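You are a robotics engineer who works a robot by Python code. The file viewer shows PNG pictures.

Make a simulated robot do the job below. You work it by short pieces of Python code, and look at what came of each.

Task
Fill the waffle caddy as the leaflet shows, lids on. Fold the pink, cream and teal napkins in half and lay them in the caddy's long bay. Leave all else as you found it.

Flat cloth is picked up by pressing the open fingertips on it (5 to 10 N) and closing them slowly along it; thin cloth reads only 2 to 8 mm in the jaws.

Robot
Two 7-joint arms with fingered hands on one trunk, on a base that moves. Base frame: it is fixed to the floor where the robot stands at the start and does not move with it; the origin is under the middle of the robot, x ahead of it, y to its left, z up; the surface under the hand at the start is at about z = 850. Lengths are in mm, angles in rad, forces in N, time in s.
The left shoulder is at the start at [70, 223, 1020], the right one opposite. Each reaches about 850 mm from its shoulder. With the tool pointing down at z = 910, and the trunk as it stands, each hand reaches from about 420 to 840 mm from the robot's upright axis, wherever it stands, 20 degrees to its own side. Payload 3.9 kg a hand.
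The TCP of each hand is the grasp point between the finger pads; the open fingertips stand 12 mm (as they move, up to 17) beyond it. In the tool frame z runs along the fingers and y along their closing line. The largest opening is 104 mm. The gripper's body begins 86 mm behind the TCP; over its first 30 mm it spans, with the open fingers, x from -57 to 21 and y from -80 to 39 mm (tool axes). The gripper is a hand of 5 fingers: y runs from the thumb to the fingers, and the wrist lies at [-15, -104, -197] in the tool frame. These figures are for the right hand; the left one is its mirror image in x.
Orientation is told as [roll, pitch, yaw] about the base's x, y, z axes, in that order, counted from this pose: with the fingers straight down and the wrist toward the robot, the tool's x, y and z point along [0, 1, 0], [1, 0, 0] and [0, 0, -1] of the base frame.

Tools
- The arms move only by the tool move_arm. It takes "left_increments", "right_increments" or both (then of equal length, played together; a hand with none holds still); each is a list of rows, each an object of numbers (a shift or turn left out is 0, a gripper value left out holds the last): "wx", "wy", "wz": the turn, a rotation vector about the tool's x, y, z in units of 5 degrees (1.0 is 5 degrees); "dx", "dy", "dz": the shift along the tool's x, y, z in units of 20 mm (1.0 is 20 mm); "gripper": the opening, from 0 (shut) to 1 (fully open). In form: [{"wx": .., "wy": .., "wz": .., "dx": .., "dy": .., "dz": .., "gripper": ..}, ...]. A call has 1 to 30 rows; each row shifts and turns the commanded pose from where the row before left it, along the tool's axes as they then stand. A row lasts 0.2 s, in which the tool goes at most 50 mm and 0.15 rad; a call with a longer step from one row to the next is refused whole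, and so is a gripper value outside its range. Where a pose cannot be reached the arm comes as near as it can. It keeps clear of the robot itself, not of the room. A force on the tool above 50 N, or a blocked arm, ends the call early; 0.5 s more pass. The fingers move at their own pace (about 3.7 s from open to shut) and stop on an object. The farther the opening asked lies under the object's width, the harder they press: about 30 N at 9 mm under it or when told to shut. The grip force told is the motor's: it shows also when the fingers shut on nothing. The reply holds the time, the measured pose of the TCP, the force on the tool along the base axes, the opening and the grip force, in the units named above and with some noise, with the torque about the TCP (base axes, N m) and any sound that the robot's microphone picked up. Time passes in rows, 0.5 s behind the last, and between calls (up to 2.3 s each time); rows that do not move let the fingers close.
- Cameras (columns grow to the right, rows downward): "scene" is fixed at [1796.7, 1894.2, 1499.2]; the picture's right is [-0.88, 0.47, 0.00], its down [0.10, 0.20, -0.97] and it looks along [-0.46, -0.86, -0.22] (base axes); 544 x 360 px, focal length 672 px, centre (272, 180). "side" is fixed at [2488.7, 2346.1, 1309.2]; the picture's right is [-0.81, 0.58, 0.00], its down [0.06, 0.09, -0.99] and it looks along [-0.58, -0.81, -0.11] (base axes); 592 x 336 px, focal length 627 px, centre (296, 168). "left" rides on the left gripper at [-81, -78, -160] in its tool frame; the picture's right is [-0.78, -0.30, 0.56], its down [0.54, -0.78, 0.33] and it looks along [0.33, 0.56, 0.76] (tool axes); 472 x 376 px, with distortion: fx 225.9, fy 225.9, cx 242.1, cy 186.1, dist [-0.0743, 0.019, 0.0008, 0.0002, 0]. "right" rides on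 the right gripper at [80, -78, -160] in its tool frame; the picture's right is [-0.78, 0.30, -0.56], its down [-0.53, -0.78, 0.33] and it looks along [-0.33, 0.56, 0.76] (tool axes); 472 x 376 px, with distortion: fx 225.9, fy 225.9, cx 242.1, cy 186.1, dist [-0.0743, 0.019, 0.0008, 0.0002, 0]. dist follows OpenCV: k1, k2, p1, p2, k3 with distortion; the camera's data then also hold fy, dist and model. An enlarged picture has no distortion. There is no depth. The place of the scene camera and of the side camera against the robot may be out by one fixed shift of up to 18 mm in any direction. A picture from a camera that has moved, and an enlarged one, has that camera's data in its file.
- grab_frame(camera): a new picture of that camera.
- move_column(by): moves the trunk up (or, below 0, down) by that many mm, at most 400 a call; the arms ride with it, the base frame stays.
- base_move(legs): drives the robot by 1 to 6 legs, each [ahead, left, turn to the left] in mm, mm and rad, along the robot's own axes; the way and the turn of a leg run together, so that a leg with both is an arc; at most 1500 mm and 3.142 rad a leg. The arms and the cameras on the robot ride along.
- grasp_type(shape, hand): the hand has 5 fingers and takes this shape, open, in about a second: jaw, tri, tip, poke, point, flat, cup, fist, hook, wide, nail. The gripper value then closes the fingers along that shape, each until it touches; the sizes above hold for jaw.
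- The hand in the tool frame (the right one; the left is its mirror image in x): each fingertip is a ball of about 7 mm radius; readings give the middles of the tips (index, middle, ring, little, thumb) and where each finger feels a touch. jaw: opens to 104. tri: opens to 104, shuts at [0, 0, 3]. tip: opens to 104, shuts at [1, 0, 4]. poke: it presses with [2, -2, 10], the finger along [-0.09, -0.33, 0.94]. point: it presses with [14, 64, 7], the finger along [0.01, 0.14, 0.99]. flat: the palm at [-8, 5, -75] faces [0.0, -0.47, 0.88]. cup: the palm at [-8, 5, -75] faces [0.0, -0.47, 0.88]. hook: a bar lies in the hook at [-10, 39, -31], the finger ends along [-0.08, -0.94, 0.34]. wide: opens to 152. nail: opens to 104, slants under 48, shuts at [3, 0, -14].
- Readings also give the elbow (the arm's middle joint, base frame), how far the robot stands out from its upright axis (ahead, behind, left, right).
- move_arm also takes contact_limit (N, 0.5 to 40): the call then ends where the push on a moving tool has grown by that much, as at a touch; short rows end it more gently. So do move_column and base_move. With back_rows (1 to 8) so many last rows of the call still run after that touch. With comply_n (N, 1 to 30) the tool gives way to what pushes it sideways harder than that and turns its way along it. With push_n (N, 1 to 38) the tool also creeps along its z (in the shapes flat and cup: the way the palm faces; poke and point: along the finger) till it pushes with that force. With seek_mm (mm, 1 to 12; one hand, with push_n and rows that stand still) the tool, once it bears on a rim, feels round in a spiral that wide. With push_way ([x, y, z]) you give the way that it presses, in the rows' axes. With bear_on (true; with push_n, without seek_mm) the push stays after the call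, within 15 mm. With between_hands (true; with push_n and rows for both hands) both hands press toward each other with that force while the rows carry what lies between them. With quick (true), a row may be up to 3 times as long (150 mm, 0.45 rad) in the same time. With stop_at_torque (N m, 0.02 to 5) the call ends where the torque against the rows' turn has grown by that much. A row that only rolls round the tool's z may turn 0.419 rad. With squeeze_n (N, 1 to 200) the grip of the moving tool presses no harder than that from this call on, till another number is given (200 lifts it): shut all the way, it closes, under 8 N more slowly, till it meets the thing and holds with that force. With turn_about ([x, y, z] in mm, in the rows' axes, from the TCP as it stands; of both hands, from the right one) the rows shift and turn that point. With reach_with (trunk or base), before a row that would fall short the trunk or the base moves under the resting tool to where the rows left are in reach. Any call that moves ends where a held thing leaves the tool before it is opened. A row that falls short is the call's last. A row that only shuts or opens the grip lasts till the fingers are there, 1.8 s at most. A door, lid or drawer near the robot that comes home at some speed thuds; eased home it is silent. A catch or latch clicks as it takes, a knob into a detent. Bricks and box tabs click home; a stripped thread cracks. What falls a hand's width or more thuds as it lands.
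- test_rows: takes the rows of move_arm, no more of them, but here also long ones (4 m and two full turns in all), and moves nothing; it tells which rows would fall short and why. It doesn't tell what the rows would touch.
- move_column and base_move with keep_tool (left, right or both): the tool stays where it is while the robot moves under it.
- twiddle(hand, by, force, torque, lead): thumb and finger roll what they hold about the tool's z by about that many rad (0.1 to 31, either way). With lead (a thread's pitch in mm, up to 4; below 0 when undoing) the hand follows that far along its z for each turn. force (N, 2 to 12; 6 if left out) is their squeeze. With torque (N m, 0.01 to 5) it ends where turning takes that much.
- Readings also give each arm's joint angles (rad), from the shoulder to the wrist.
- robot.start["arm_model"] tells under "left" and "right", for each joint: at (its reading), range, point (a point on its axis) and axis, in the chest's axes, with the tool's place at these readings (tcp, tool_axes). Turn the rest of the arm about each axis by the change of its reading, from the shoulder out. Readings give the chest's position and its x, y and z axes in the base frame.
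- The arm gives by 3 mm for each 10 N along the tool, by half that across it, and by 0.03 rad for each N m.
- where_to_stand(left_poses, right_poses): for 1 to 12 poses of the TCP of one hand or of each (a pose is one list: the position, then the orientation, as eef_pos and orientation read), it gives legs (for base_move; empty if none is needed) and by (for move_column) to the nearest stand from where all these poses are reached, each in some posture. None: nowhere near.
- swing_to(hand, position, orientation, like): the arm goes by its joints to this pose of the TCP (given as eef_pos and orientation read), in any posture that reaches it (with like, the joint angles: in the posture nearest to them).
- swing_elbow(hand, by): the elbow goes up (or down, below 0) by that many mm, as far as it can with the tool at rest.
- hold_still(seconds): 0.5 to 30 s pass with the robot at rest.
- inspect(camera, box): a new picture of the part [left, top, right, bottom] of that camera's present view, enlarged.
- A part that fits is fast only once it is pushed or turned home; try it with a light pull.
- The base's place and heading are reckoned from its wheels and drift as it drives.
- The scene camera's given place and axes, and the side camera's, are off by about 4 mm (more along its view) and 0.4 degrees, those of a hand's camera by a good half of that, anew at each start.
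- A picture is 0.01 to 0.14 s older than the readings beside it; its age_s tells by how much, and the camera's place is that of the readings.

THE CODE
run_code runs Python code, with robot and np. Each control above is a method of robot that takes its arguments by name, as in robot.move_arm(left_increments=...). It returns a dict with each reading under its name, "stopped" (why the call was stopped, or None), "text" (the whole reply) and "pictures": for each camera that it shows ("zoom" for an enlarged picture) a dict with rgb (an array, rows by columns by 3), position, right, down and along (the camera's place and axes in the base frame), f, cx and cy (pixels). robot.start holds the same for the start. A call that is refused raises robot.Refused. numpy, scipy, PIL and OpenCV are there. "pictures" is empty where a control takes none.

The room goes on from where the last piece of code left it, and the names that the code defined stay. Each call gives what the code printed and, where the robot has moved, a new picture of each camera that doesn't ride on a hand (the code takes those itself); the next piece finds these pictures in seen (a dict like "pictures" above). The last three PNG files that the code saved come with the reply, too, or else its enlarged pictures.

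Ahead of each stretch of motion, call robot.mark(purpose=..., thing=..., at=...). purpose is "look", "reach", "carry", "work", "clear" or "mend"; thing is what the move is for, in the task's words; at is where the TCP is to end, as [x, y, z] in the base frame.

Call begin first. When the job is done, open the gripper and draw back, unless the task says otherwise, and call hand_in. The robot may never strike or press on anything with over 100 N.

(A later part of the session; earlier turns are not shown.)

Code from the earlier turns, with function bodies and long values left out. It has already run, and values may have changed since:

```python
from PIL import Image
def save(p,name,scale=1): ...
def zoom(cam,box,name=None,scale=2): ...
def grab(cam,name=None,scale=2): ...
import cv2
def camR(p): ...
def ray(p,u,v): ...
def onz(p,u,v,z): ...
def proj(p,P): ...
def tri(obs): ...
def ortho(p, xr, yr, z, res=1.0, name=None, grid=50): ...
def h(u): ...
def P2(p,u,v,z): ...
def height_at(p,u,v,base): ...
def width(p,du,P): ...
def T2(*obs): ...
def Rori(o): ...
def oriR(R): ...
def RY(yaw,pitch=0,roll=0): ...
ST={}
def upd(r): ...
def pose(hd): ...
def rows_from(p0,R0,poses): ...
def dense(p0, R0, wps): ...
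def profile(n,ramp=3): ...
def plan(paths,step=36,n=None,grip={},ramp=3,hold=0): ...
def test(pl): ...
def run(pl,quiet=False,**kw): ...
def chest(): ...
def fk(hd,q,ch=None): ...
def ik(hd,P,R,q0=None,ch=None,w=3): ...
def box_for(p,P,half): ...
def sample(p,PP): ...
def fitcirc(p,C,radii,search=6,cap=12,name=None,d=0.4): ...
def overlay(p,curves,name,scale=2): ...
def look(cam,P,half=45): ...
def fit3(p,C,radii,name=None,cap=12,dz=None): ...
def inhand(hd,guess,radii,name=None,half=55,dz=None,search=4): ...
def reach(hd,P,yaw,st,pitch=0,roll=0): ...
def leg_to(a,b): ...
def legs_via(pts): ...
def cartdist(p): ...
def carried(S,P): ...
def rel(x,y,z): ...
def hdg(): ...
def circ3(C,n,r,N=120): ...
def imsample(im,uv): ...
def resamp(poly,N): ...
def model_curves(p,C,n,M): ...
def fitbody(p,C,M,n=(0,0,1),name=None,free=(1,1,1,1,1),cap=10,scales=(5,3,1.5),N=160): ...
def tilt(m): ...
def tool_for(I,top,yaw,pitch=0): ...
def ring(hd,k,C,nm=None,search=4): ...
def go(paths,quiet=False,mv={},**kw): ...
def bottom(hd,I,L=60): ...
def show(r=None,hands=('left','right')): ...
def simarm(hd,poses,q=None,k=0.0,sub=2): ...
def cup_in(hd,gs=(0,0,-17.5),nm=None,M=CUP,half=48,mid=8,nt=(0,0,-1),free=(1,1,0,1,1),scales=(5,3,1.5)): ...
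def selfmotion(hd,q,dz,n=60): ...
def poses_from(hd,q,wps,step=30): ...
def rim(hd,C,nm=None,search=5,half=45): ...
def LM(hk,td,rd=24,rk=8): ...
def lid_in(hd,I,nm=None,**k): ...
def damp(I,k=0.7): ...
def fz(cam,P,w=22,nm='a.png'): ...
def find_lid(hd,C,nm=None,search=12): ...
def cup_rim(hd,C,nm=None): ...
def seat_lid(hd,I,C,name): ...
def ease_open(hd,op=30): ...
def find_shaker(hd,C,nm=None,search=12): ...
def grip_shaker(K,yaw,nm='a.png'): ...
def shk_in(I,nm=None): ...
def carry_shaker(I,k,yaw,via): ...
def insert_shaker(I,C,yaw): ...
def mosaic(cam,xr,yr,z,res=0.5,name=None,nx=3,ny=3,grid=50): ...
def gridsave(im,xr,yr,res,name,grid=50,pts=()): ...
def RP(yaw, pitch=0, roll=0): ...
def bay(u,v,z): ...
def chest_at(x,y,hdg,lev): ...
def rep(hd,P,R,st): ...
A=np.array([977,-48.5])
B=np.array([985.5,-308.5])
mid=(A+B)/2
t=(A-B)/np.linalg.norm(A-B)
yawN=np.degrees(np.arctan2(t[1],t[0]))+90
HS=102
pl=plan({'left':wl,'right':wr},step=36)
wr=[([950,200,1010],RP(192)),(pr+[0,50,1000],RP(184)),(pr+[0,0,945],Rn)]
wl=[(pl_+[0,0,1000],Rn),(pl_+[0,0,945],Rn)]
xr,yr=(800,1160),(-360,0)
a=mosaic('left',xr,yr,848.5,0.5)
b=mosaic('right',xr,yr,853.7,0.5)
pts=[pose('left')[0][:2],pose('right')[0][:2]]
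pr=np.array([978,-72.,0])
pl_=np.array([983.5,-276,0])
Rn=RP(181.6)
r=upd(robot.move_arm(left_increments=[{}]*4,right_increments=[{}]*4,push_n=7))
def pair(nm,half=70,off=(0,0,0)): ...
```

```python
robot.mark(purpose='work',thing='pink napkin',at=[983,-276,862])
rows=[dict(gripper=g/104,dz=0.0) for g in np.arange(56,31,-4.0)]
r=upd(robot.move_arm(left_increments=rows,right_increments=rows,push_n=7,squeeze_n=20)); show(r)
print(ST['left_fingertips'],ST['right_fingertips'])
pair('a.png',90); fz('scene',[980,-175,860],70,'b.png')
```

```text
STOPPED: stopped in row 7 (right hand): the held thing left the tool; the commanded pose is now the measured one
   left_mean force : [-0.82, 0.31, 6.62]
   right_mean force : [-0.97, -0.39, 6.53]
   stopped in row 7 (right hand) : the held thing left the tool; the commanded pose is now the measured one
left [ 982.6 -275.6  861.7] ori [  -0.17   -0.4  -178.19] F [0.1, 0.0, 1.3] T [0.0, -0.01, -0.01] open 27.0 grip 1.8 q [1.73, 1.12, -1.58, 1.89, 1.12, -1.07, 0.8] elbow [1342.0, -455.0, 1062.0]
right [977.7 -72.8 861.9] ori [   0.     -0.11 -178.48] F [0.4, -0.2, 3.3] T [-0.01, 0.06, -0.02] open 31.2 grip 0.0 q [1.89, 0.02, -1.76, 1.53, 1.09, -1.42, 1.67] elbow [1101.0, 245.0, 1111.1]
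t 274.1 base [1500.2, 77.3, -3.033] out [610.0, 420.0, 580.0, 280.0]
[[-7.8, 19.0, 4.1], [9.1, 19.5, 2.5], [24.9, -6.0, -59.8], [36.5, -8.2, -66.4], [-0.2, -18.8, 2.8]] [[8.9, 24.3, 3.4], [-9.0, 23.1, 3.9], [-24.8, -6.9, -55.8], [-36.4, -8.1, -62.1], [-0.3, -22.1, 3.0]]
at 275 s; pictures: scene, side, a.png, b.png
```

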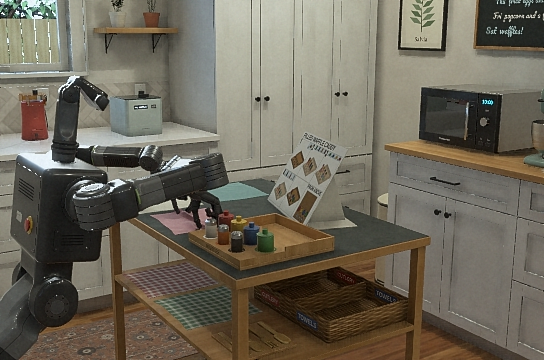

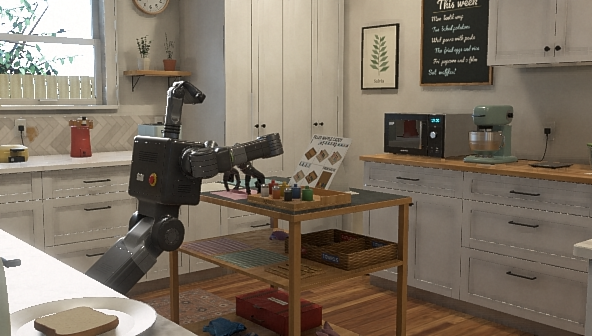

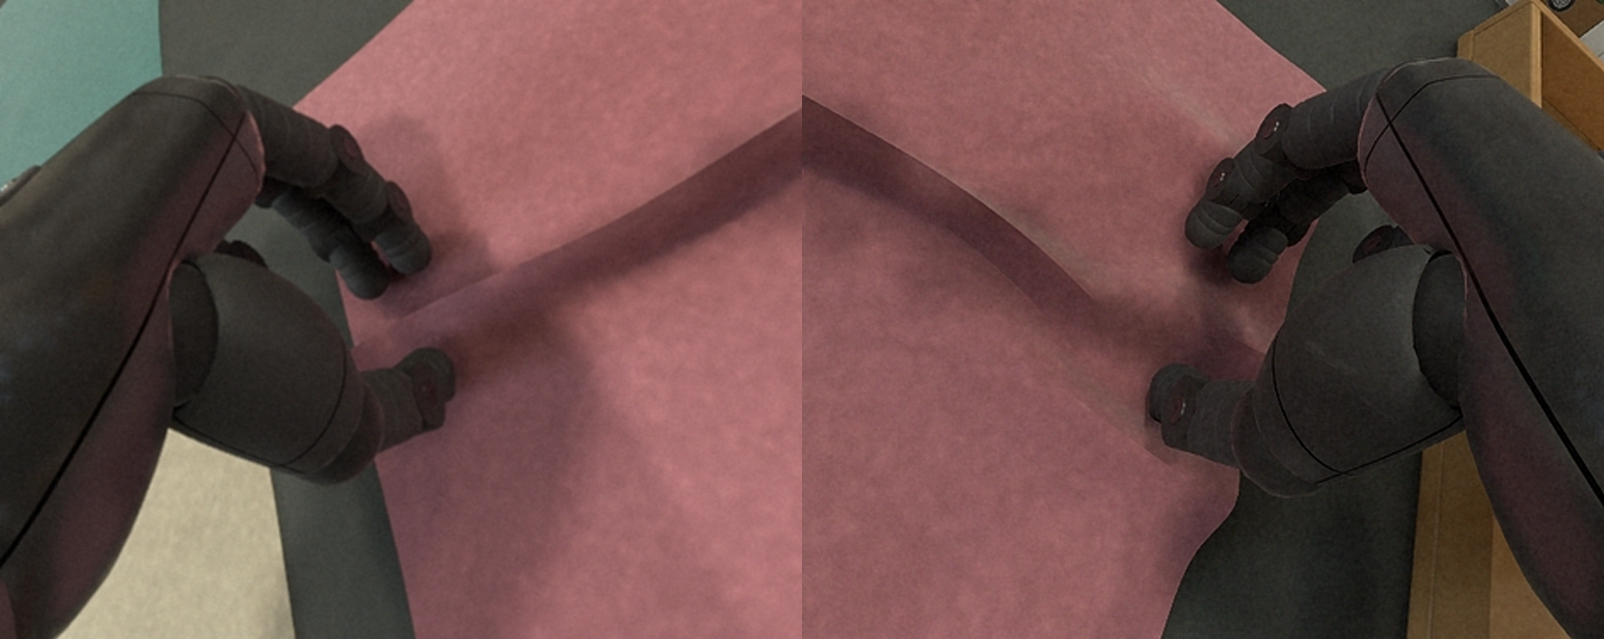

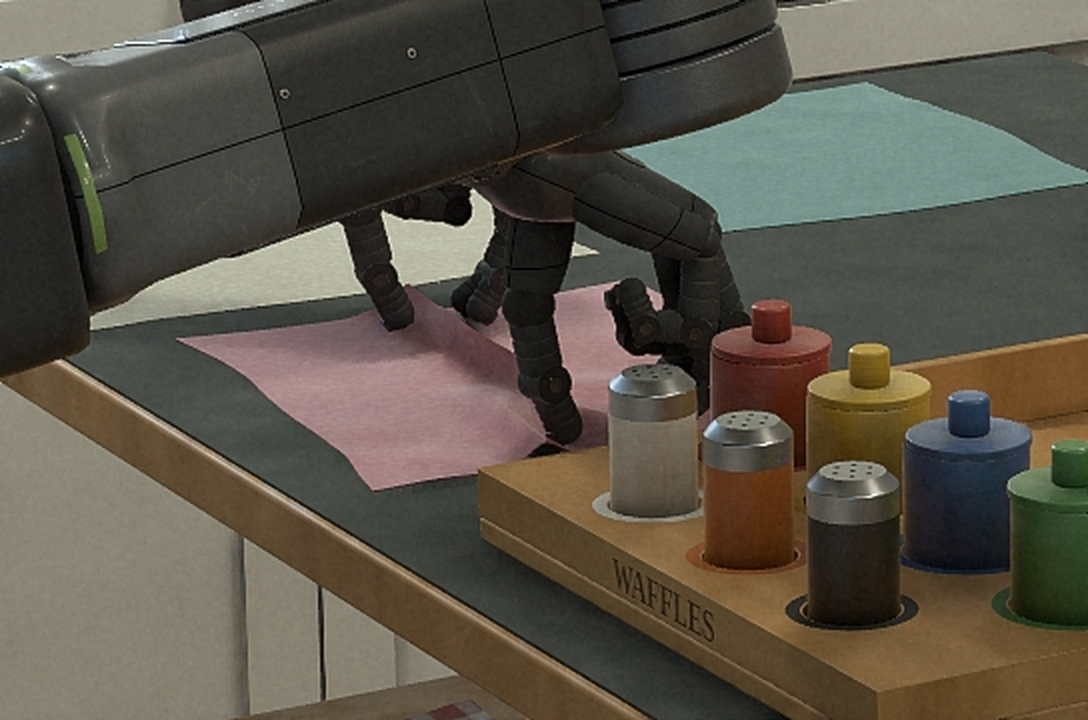

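```python
pair('a.png',55,(0,-10,10)); fz('scene',[990,-90,860],30,'b.png'); fz('side',[990,-130,860],35,'c.png')
```

```text
at 275 s; pictures: a.png, b.png, c.png
```

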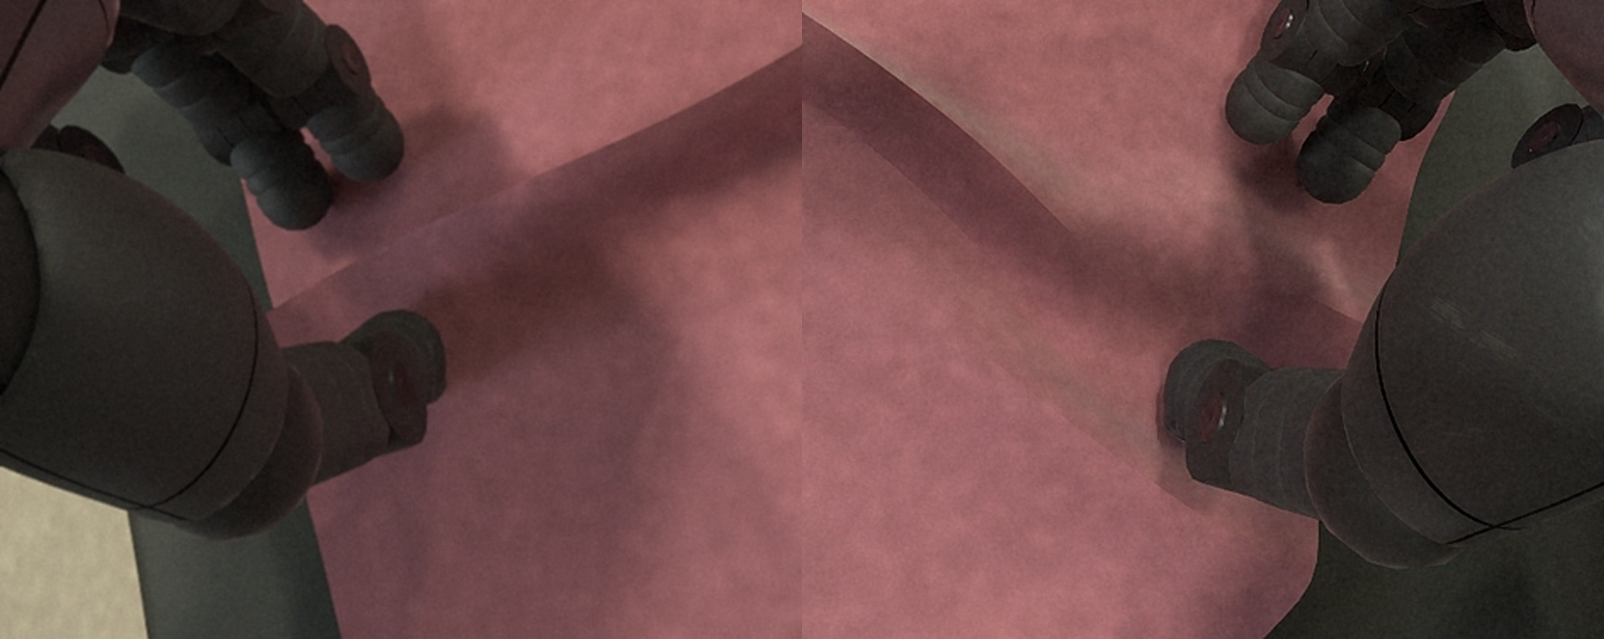

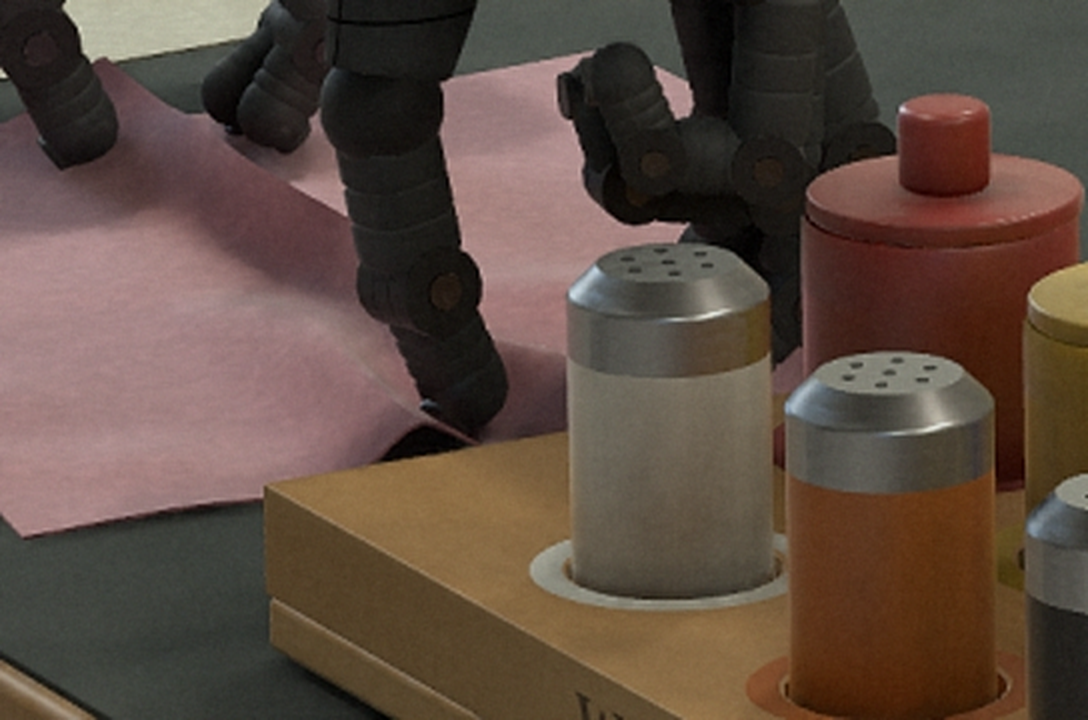

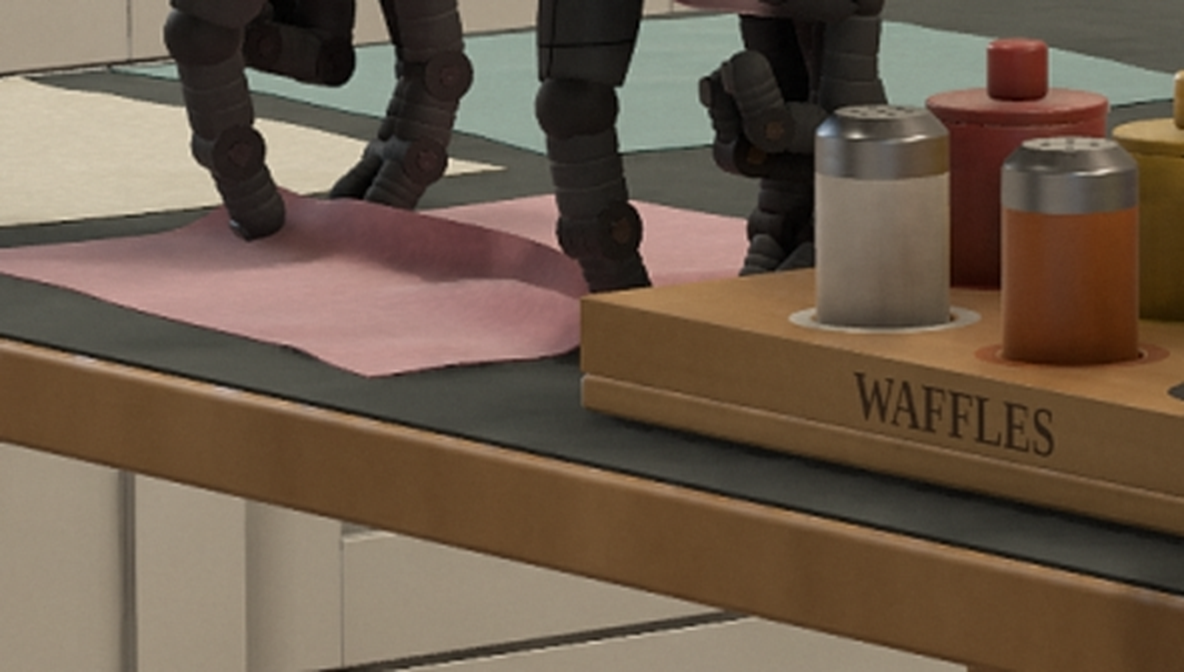

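```python
rows=[{},{}]+[dict(gripper=g/104) for g in (25,21,17,13)]+[dict(gripper=0.0)]
r=upd(robot.move_arm(left_increments=rows,right_increments=rows,push_n=8,squeeze_n=20)); show(r)
print(ST['left_fingertips'],ST['right_fingertips'])
pair('a.png',70,(0,-10,10)); fz('side',[990,-130,860],35,'c.png'); fz('scene',[980,-175,860],55,'b.png')
```

```text
left_mean force : [-2.15, -0.19, 6.99]
   right_mean force : [-2.3, -0.09, 7.18]
left [ 980.9 -276.2  860.5] ori [  -0.17   -0.92 -178.08] F [-3.8, -1.2, 6.1] T [0.01, 0.07, 0.05] open 8.6 grip 20.1 q [1.72, 1.13, -1.58, 1.89, 1.11, -1.06, 0.81] elbow [1343.0, -455.0, 1061.0]
right [975.4 -71.7 860.7] ori [   0.11   -0.57 -178.82] F [-3.9, 1.1, 7.6] T [-0.05, 0.18, -0.08] open 9.9 grip 20.0 q [1.88, 0.03, -1.77, 1.53, 1.07, -1.42, 1.67] elbow [1101.0, 246.0, 1110.0]
t 278.1 base [1500.1, 77.3, -3.033] out [600.0, 420.0, 580.0, 280.0]
[[-8.9, 10.4, 2.6], [10.1, 4.0, 0.1], [24.4, -7.2, -62.6], [36.2, -7.0, -67.7], [-1.7, 4.0, -3.0]] [[9.0, 10.2, 3.7], [-8.9, 9.7, 2.5], [-24.3, -8.0, -62.7], [-36.2, -6.8, -67.7], [0.6, -1.0, -1.4]]
at 278 s; pictures: scene, side, a.png, c.png, b.png
```

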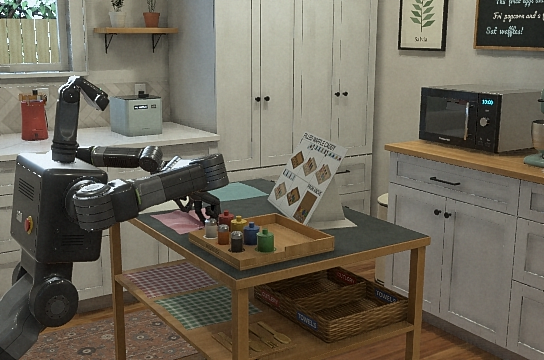

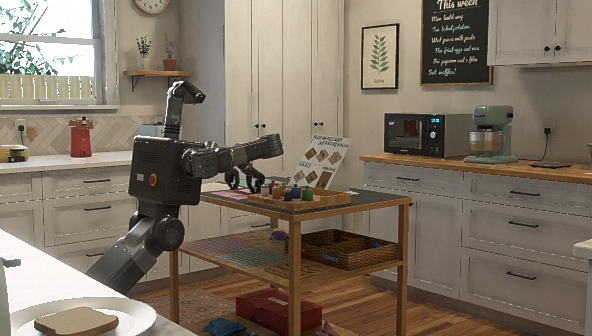

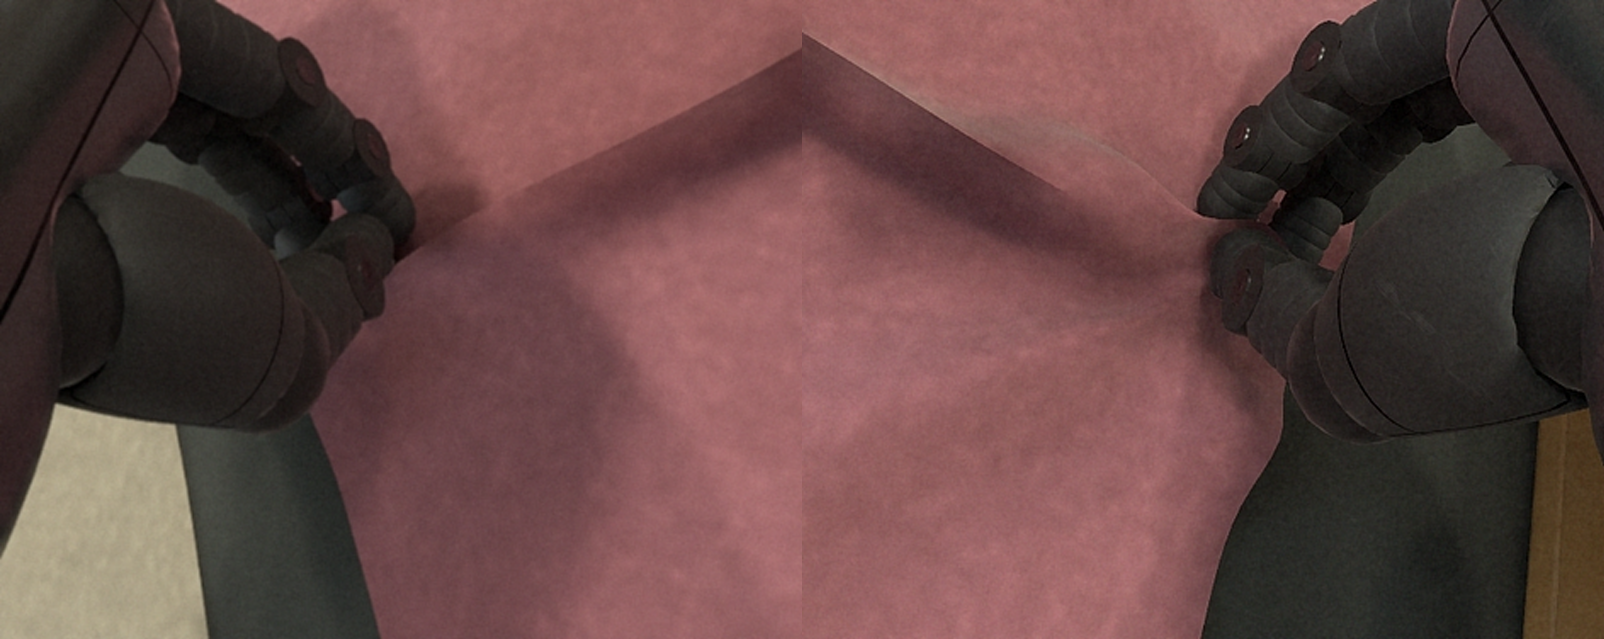

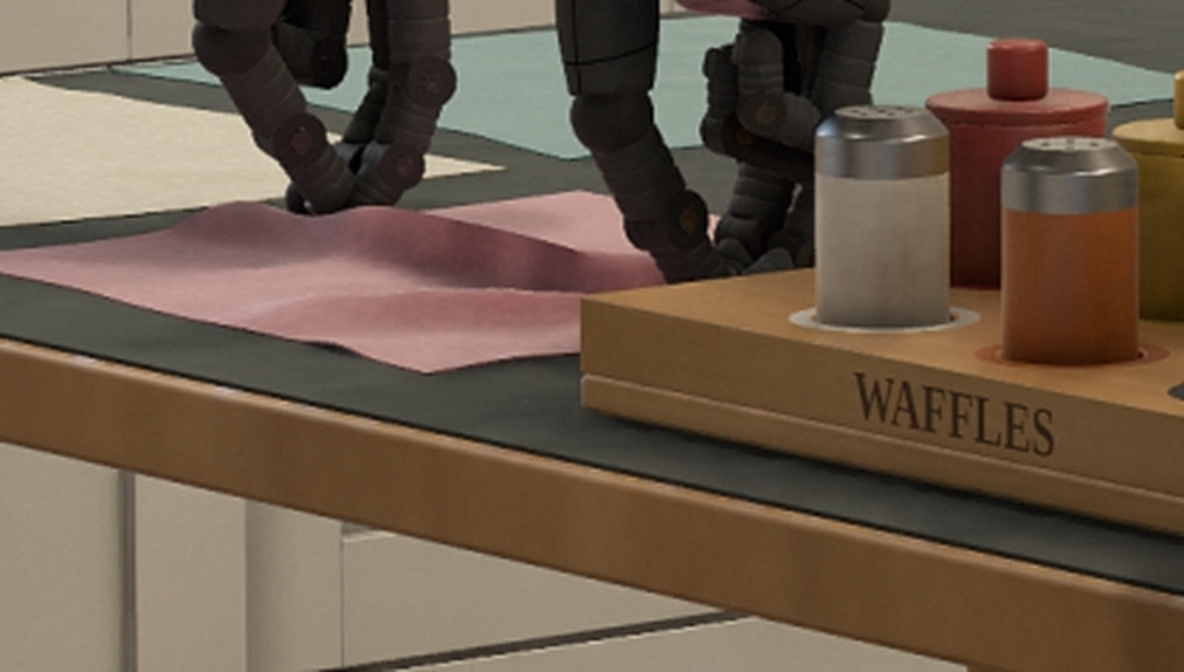

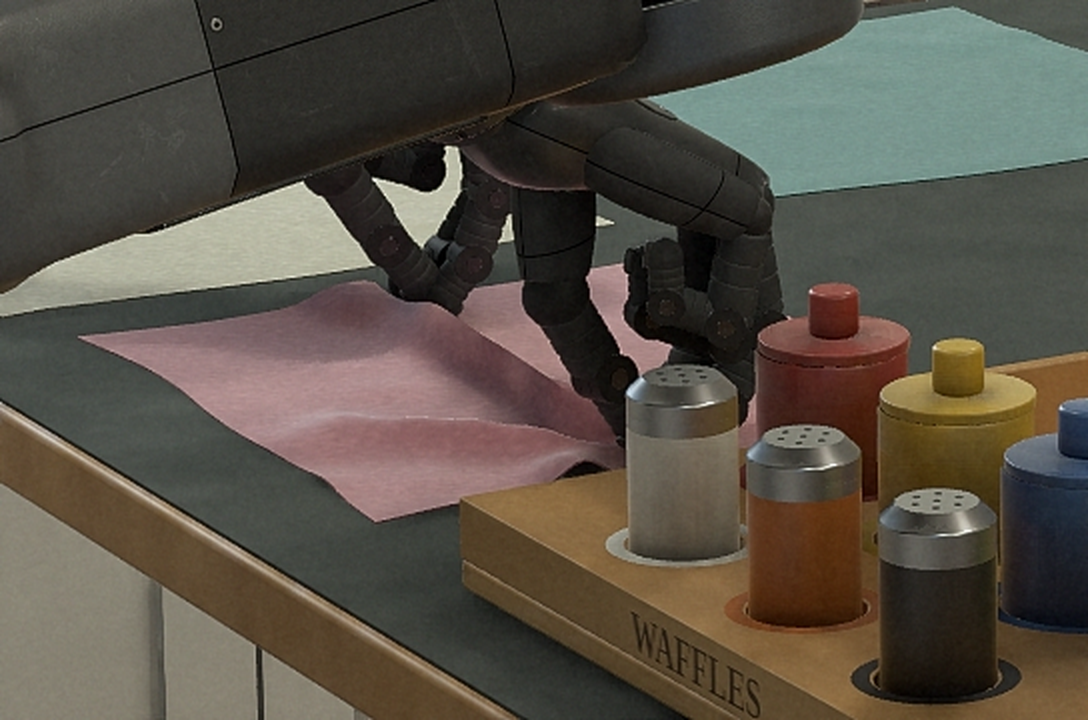

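```python
import inspect as _i
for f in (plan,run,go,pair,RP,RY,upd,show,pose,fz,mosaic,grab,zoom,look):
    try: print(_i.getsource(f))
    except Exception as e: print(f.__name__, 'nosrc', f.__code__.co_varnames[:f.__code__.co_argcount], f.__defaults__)
print(ST.get('text'))
pair('p0')
```

```text
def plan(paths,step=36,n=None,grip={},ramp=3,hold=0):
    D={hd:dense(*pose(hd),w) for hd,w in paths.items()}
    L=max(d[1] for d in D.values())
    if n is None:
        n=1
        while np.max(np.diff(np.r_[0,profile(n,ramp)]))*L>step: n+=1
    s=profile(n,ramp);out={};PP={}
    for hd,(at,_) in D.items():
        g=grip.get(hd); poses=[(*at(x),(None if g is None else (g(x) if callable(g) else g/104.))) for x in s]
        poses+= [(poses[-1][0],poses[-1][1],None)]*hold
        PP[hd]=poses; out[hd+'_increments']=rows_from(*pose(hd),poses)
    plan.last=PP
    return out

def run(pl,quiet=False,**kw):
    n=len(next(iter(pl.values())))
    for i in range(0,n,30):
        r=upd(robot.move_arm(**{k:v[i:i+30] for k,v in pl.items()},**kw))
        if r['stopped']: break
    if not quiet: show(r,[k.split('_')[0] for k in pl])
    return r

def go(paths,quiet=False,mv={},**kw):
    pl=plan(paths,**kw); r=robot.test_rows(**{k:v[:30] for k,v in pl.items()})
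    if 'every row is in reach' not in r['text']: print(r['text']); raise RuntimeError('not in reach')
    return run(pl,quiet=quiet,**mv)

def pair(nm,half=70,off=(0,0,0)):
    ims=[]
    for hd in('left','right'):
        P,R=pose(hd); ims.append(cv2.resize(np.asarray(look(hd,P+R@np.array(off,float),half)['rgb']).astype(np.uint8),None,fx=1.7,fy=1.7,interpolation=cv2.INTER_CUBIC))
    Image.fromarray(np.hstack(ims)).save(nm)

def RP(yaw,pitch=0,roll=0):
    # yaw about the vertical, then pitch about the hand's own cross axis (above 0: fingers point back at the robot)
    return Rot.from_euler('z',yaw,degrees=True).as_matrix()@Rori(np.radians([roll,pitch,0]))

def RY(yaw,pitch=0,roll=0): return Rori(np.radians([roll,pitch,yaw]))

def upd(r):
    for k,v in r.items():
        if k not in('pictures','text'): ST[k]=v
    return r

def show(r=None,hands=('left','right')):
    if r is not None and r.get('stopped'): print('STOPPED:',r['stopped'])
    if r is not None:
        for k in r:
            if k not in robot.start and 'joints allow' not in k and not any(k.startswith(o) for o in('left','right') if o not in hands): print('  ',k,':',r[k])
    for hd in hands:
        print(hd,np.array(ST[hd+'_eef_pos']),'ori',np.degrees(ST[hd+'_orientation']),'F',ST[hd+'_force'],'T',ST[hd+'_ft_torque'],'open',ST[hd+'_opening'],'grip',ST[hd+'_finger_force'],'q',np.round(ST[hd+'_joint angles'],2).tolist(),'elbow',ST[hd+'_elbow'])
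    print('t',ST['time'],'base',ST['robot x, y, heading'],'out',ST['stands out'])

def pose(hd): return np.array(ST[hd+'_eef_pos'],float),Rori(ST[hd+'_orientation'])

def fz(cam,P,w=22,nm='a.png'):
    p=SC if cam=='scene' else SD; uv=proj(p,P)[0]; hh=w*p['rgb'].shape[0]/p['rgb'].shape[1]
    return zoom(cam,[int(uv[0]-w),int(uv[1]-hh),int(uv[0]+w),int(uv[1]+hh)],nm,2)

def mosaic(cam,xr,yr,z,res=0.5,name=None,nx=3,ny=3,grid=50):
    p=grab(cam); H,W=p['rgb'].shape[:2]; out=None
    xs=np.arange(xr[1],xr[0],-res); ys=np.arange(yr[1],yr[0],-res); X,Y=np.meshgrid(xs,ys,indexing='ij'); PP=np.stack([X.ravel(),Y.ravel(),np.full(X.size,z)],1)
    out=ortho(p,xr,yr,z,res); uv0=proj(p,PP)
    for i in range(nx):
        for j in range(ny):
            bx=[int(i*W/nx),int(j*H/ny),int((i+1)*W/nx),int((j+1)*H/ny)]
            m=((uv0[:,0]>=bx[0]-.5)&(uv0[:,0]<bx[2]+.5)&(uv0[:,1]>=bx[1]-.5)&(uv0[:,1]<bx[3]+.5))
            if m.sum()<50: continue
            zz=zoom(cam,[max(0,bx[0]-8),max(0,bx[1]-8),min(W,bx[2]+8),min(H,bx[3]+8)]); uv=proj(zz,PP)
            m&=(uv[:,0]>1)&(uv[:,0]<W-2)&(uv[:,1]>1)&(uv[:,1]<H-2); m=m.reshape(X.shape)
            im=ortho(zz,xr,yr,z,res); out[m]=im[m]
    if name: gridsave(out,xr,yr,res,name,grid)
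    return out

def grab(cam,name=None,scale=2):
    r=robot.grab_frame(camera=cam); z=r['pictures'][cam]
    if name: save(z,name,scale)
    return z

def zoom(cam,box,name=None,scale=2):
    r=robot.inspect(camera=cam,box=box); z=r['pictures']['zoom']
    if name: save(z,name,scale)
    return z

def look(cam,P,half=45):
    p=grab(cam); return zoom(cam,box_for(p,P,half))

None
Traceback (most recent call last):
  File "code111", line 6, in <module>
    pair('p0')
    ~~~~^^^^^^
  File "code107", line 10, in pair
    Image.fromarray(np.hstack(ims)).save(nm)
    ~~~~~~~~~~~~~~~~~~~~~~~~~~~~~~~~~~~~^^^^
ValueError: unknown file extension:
at 278 s; pictures: 660_zoom.png, 662_zoom.png
```

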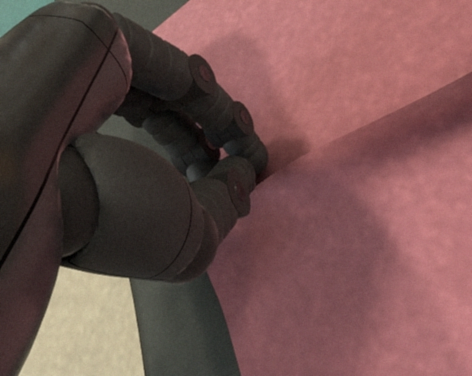

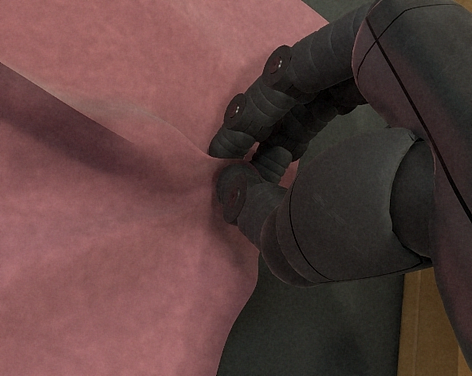

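```python
robot.mark(purpose='carry',thing='pink napkin',at=[978,-174,890])
rows=[dict(dz=-0.3),dict(dz=-0.4),dict(dz=-0.4),dict(dz=-0.4),dict(dz=-0.3)]
r=upd(robot.move_arm(left_increments=rows,right_increments=rows)); show(r); print(r['text'])
pair('a.png',90)
fz('scene',[980,-175,870],60,'b.png')
```

```text
STOPPED: stopped in row 4 (left hand): the held thing left the tool; the commanded pose is now the measured one
   stopped in row 4 (left hand) : the held thing left the tool; the commanded pose is now the measured one
left [ 983.2 -275.5  882.7] ori [  -0.11   -0.4  -178.19] F [-0.2, 0.2, -0.2] T [-0.02, -0.02, 0.01] open 0.0 grip 19.9 q [1.76, 1.12, -1.55, 1.89, 1.16, -1.12, 0.78] elbow [1342.0, -454.0, 1068.0]
right [978.5 -72.4 883. ] ori [  -0.11    0.   -178.48] F [0.1, -0.2, -0.5] T [0.0, 0.03, -0.03] open 5.5 grip 19.7 q [1.91, 0.03, -1.73, 1.53, 1.11, -1.45, 1.64] elbow [1102.0, 247.0, 1120.0]
t 279.4 base [1500.3, 77.3, -3.033] out [600.0, 420.0, 580.0, 280.0]
time: 279.4
left_eef_pos: [983.2, -275.5, 882.7]
left_orientation: [-0.002, -0.007, -3.11]
left_force: [-0.2, 0.2, -0.2]
left_ft_torque: [-0.02, -0.02, 0.01]
left_opening: 0.0
left_finger_force: 19.9
left_shape: tri
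left_fingertips: [[-9.0, 11.0, 3.6], [10.1, -8.3, -0.9], [25.0, -6.6, -59.7], [35.5, -8.4, -64.4], [-0.9, 7.5, 0.1]]
left_joint angles: [1.759, 1.124, -1.552, 1.888, 1.157, -1.122, 0.784]
left_elbow: [1342.0, -454.0, 1068.0]
right_eef_pos: [978.5, -72.4, 883.0]
right_orientation: [-0.002, 0.0, -3.115]
right_force: [0.1, -0.2, -0.5]
right_ft_torque: [0.0, 0.03, -0.03]
right_opening: 5.5
right_finger_force: 19.7
right_shape: tri
right_fingertips: [[9.5, 9.4, 4.4], [-7.7, 8.2, 1.7], [-24.9, -3.3, -64.9], [-37.3, -4.3, -69.6], [1.2, -1.0, 0.7]]
right_joint angles: [1.913, 0.031, -1.728, 1.531, 1.114, -1.449, 1.641]
right_elbow: [1102.0, 247.0, 1120.0]
left joints allow a turn about the tool's z of: [3.142, -2.618]
right joints allow a turn about the tool's z of: [1.222, -2.618]
trunk travel left (down, up): [-185.0, 207.0]
robot x, y, heading: [1500.3, 77.3, -3.033]
stands out: [600.0, 420.0, 580.0, 280.0]
chest position: [1483.6, 71.5, 1067.0]
chest axes: [[-0.9823, -0.1059, -0.1546], [0.1074, -0.9942, -0.002], [-0.1535, -0.0185, 0.988]]
stopped in row 4 (left hand): the held thing left the tool; the commanded pose is now the measured one
at 280 s; pictures: scene, side, a.png, b.png
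```

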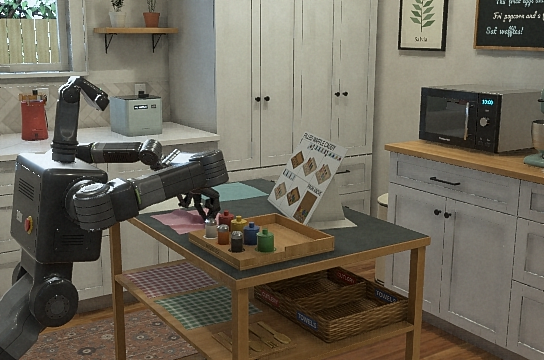

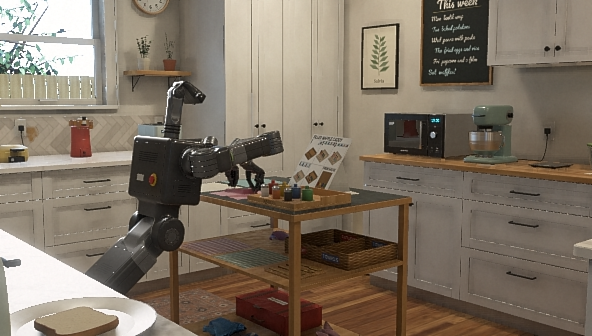

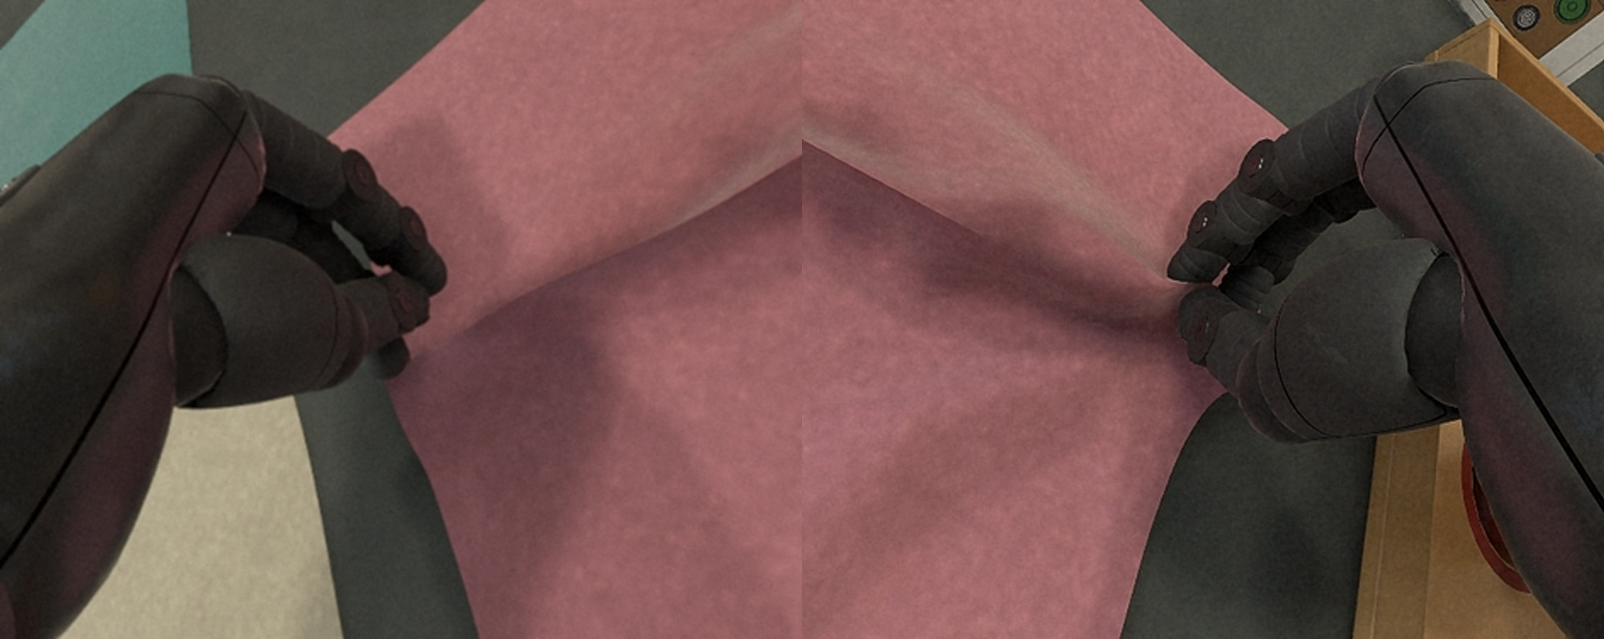

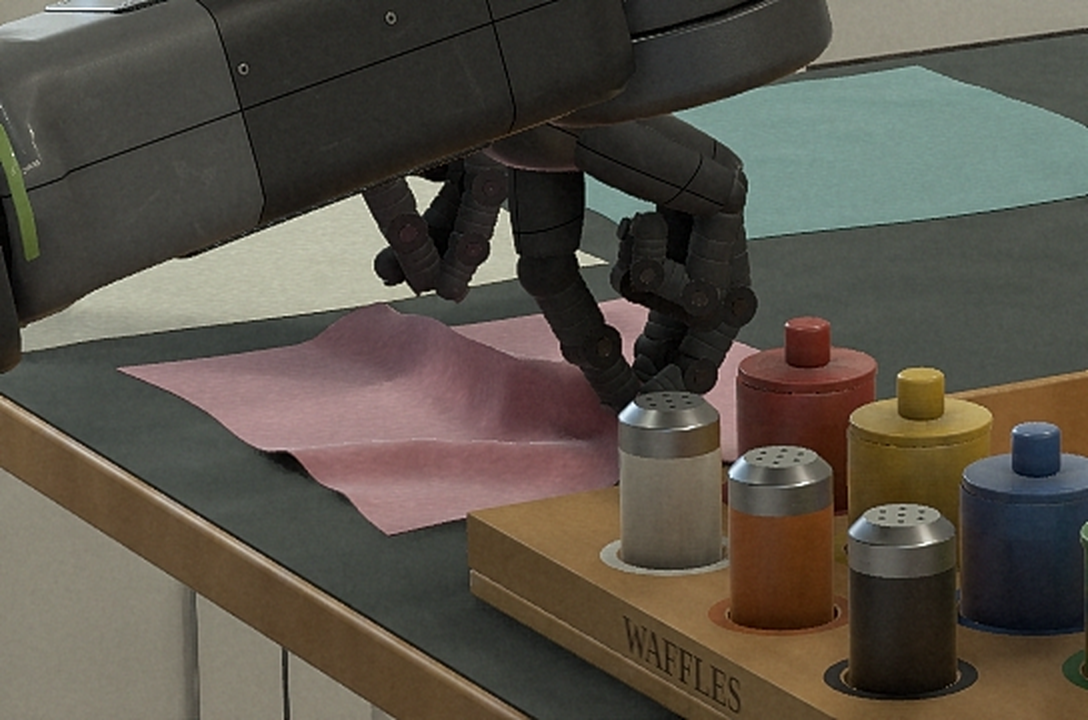

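```python
ZL=grab('left','a.png'); ZS=fz('scene',[990,-290,870],22,'b.png'); ZD=fz('side',[990,-290,870],18,'c.png')
```

```text
at 280 s; pictures: a.png, b.png, c.png
```

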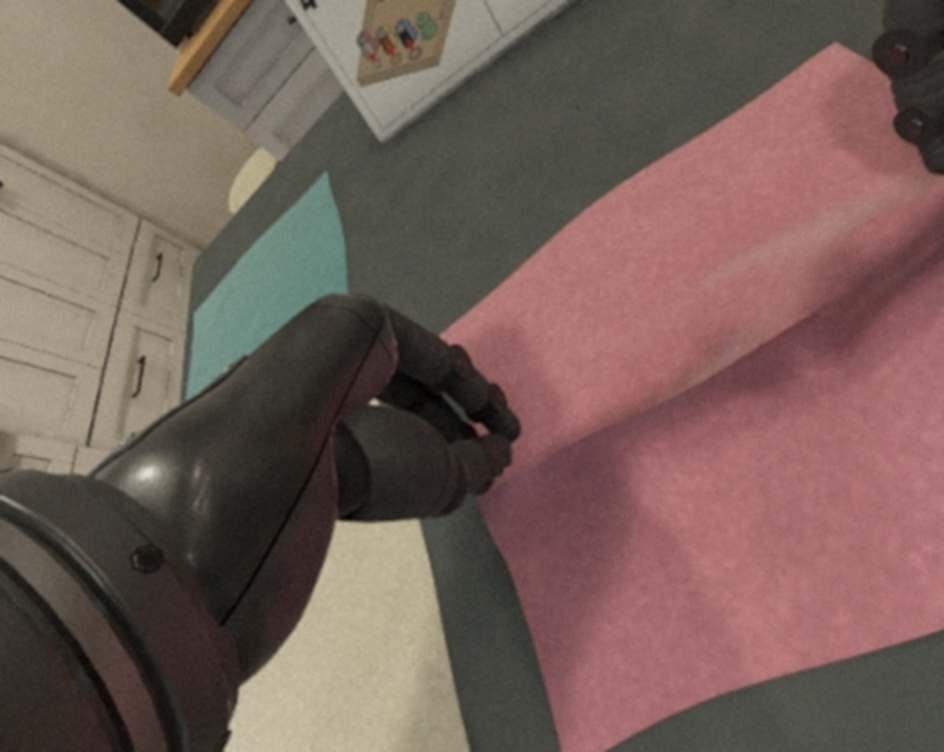

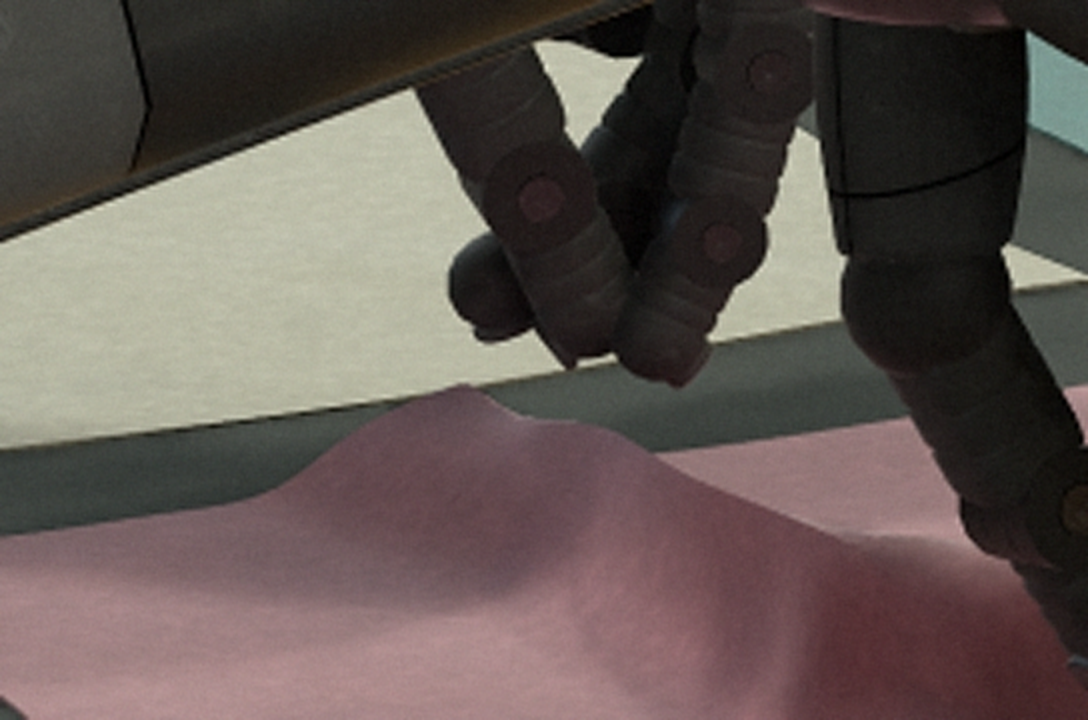

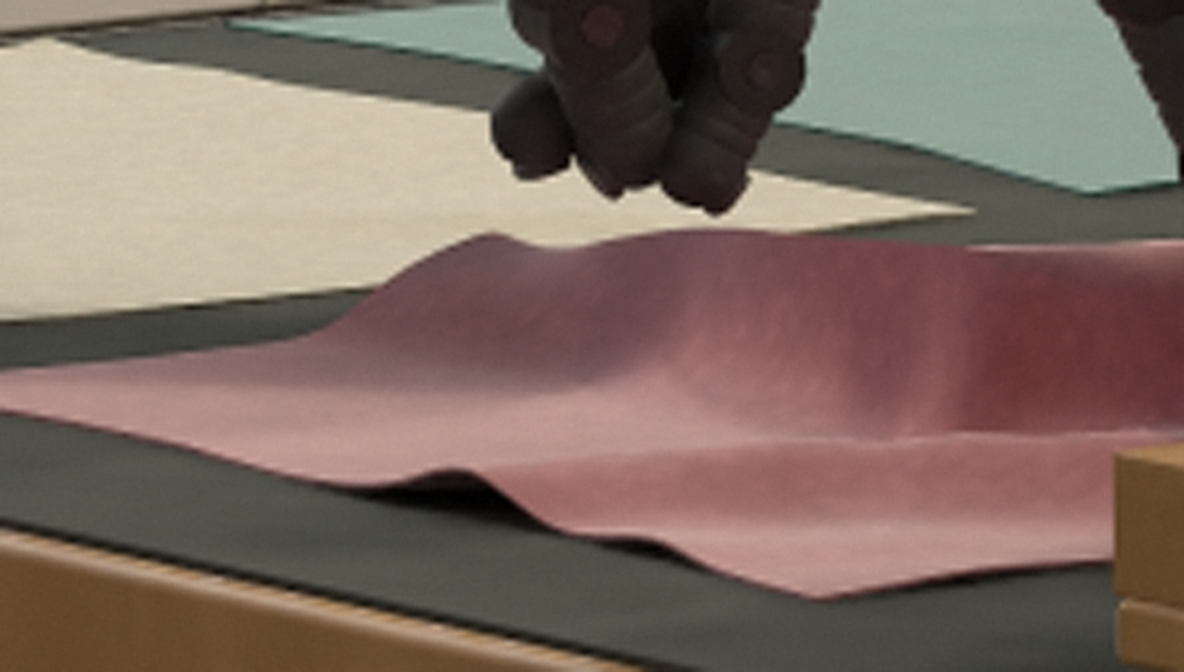

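```python
print(tri([(ZS,h(465),h(385)),(ZD,h(492),h(234)),(ZL,h(483),h(503))]))
print('index tip',tri([(ZS,h(662),h(338)),(ZD,h(705),h(168)),(ZL,h(503),h(425))]))
P,R=pose('left'); print(P+R@np.array(ST['left_fingertips'][0]), proj(ZL,P+R@np.array(ST['left_fingertips'][0]))*2, proj(ZS,P+R@np.array(ST['left_fingertips'][0]))*2,proj(ZD,P+R@np.array(ST['left_fingertips'][0]))*2)
for z in (850,860,870): print(z,P2(ZL,483,503,z),P2(ZL,508,572,z),P2(ZL,540,462,z),P2(ZL,660,400,z),P2(ZL,565,751,z),P2(ZL,837,42,z))
mosaic('left',(820,1160),(-360,-20),850,0.4,'a.png'); mosaic('right',(820,1160),(-360,-20),850,0.4,'b.png')
```

```text
(array([1004.83, -286.83,  881.24]), [9.37114266644712, 9.780963478821846, 5.449470100558356])
index tip (array([ 984.29, -260.33,  892.8 ]), [10.237967590805772, 9.00268924929722, 5.185440983223135])
[ 971.9  -266.85  879.2 ] [[502.92 426.24]] [[729.74 336.92]] [[785.41 296.3 ]]
850 [ 987.49 -304.35  850.  ] [1022.4  -301.65  850.  ] [ 982.46 -268.04  850.  ] [ 983.54 -206.03  850.  ] [1091.64 -299.77  850.  ] [870.33 -50.64 850.  ]
860 [ 991.26 -298.5   860.  ] [1024.34 -295.94  860.  ] [ 986.49 -264.09  860.  ] [ 987.51 -205.31  860.  ] [1089.97 -294.16  860.  ] [880.21 -58.03 860.  ]
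870 [ 995.03 -292.66  870.  ] [1026.29 -290.24  870.  ] [ 990.51 -260.14  870.  ] [ 991.48 -204.59  870.  ] [1088.31 -288.55  870.  ] [890.09 -65.42 870.  ]
at 280 s; pictures: a.png, b.png
```

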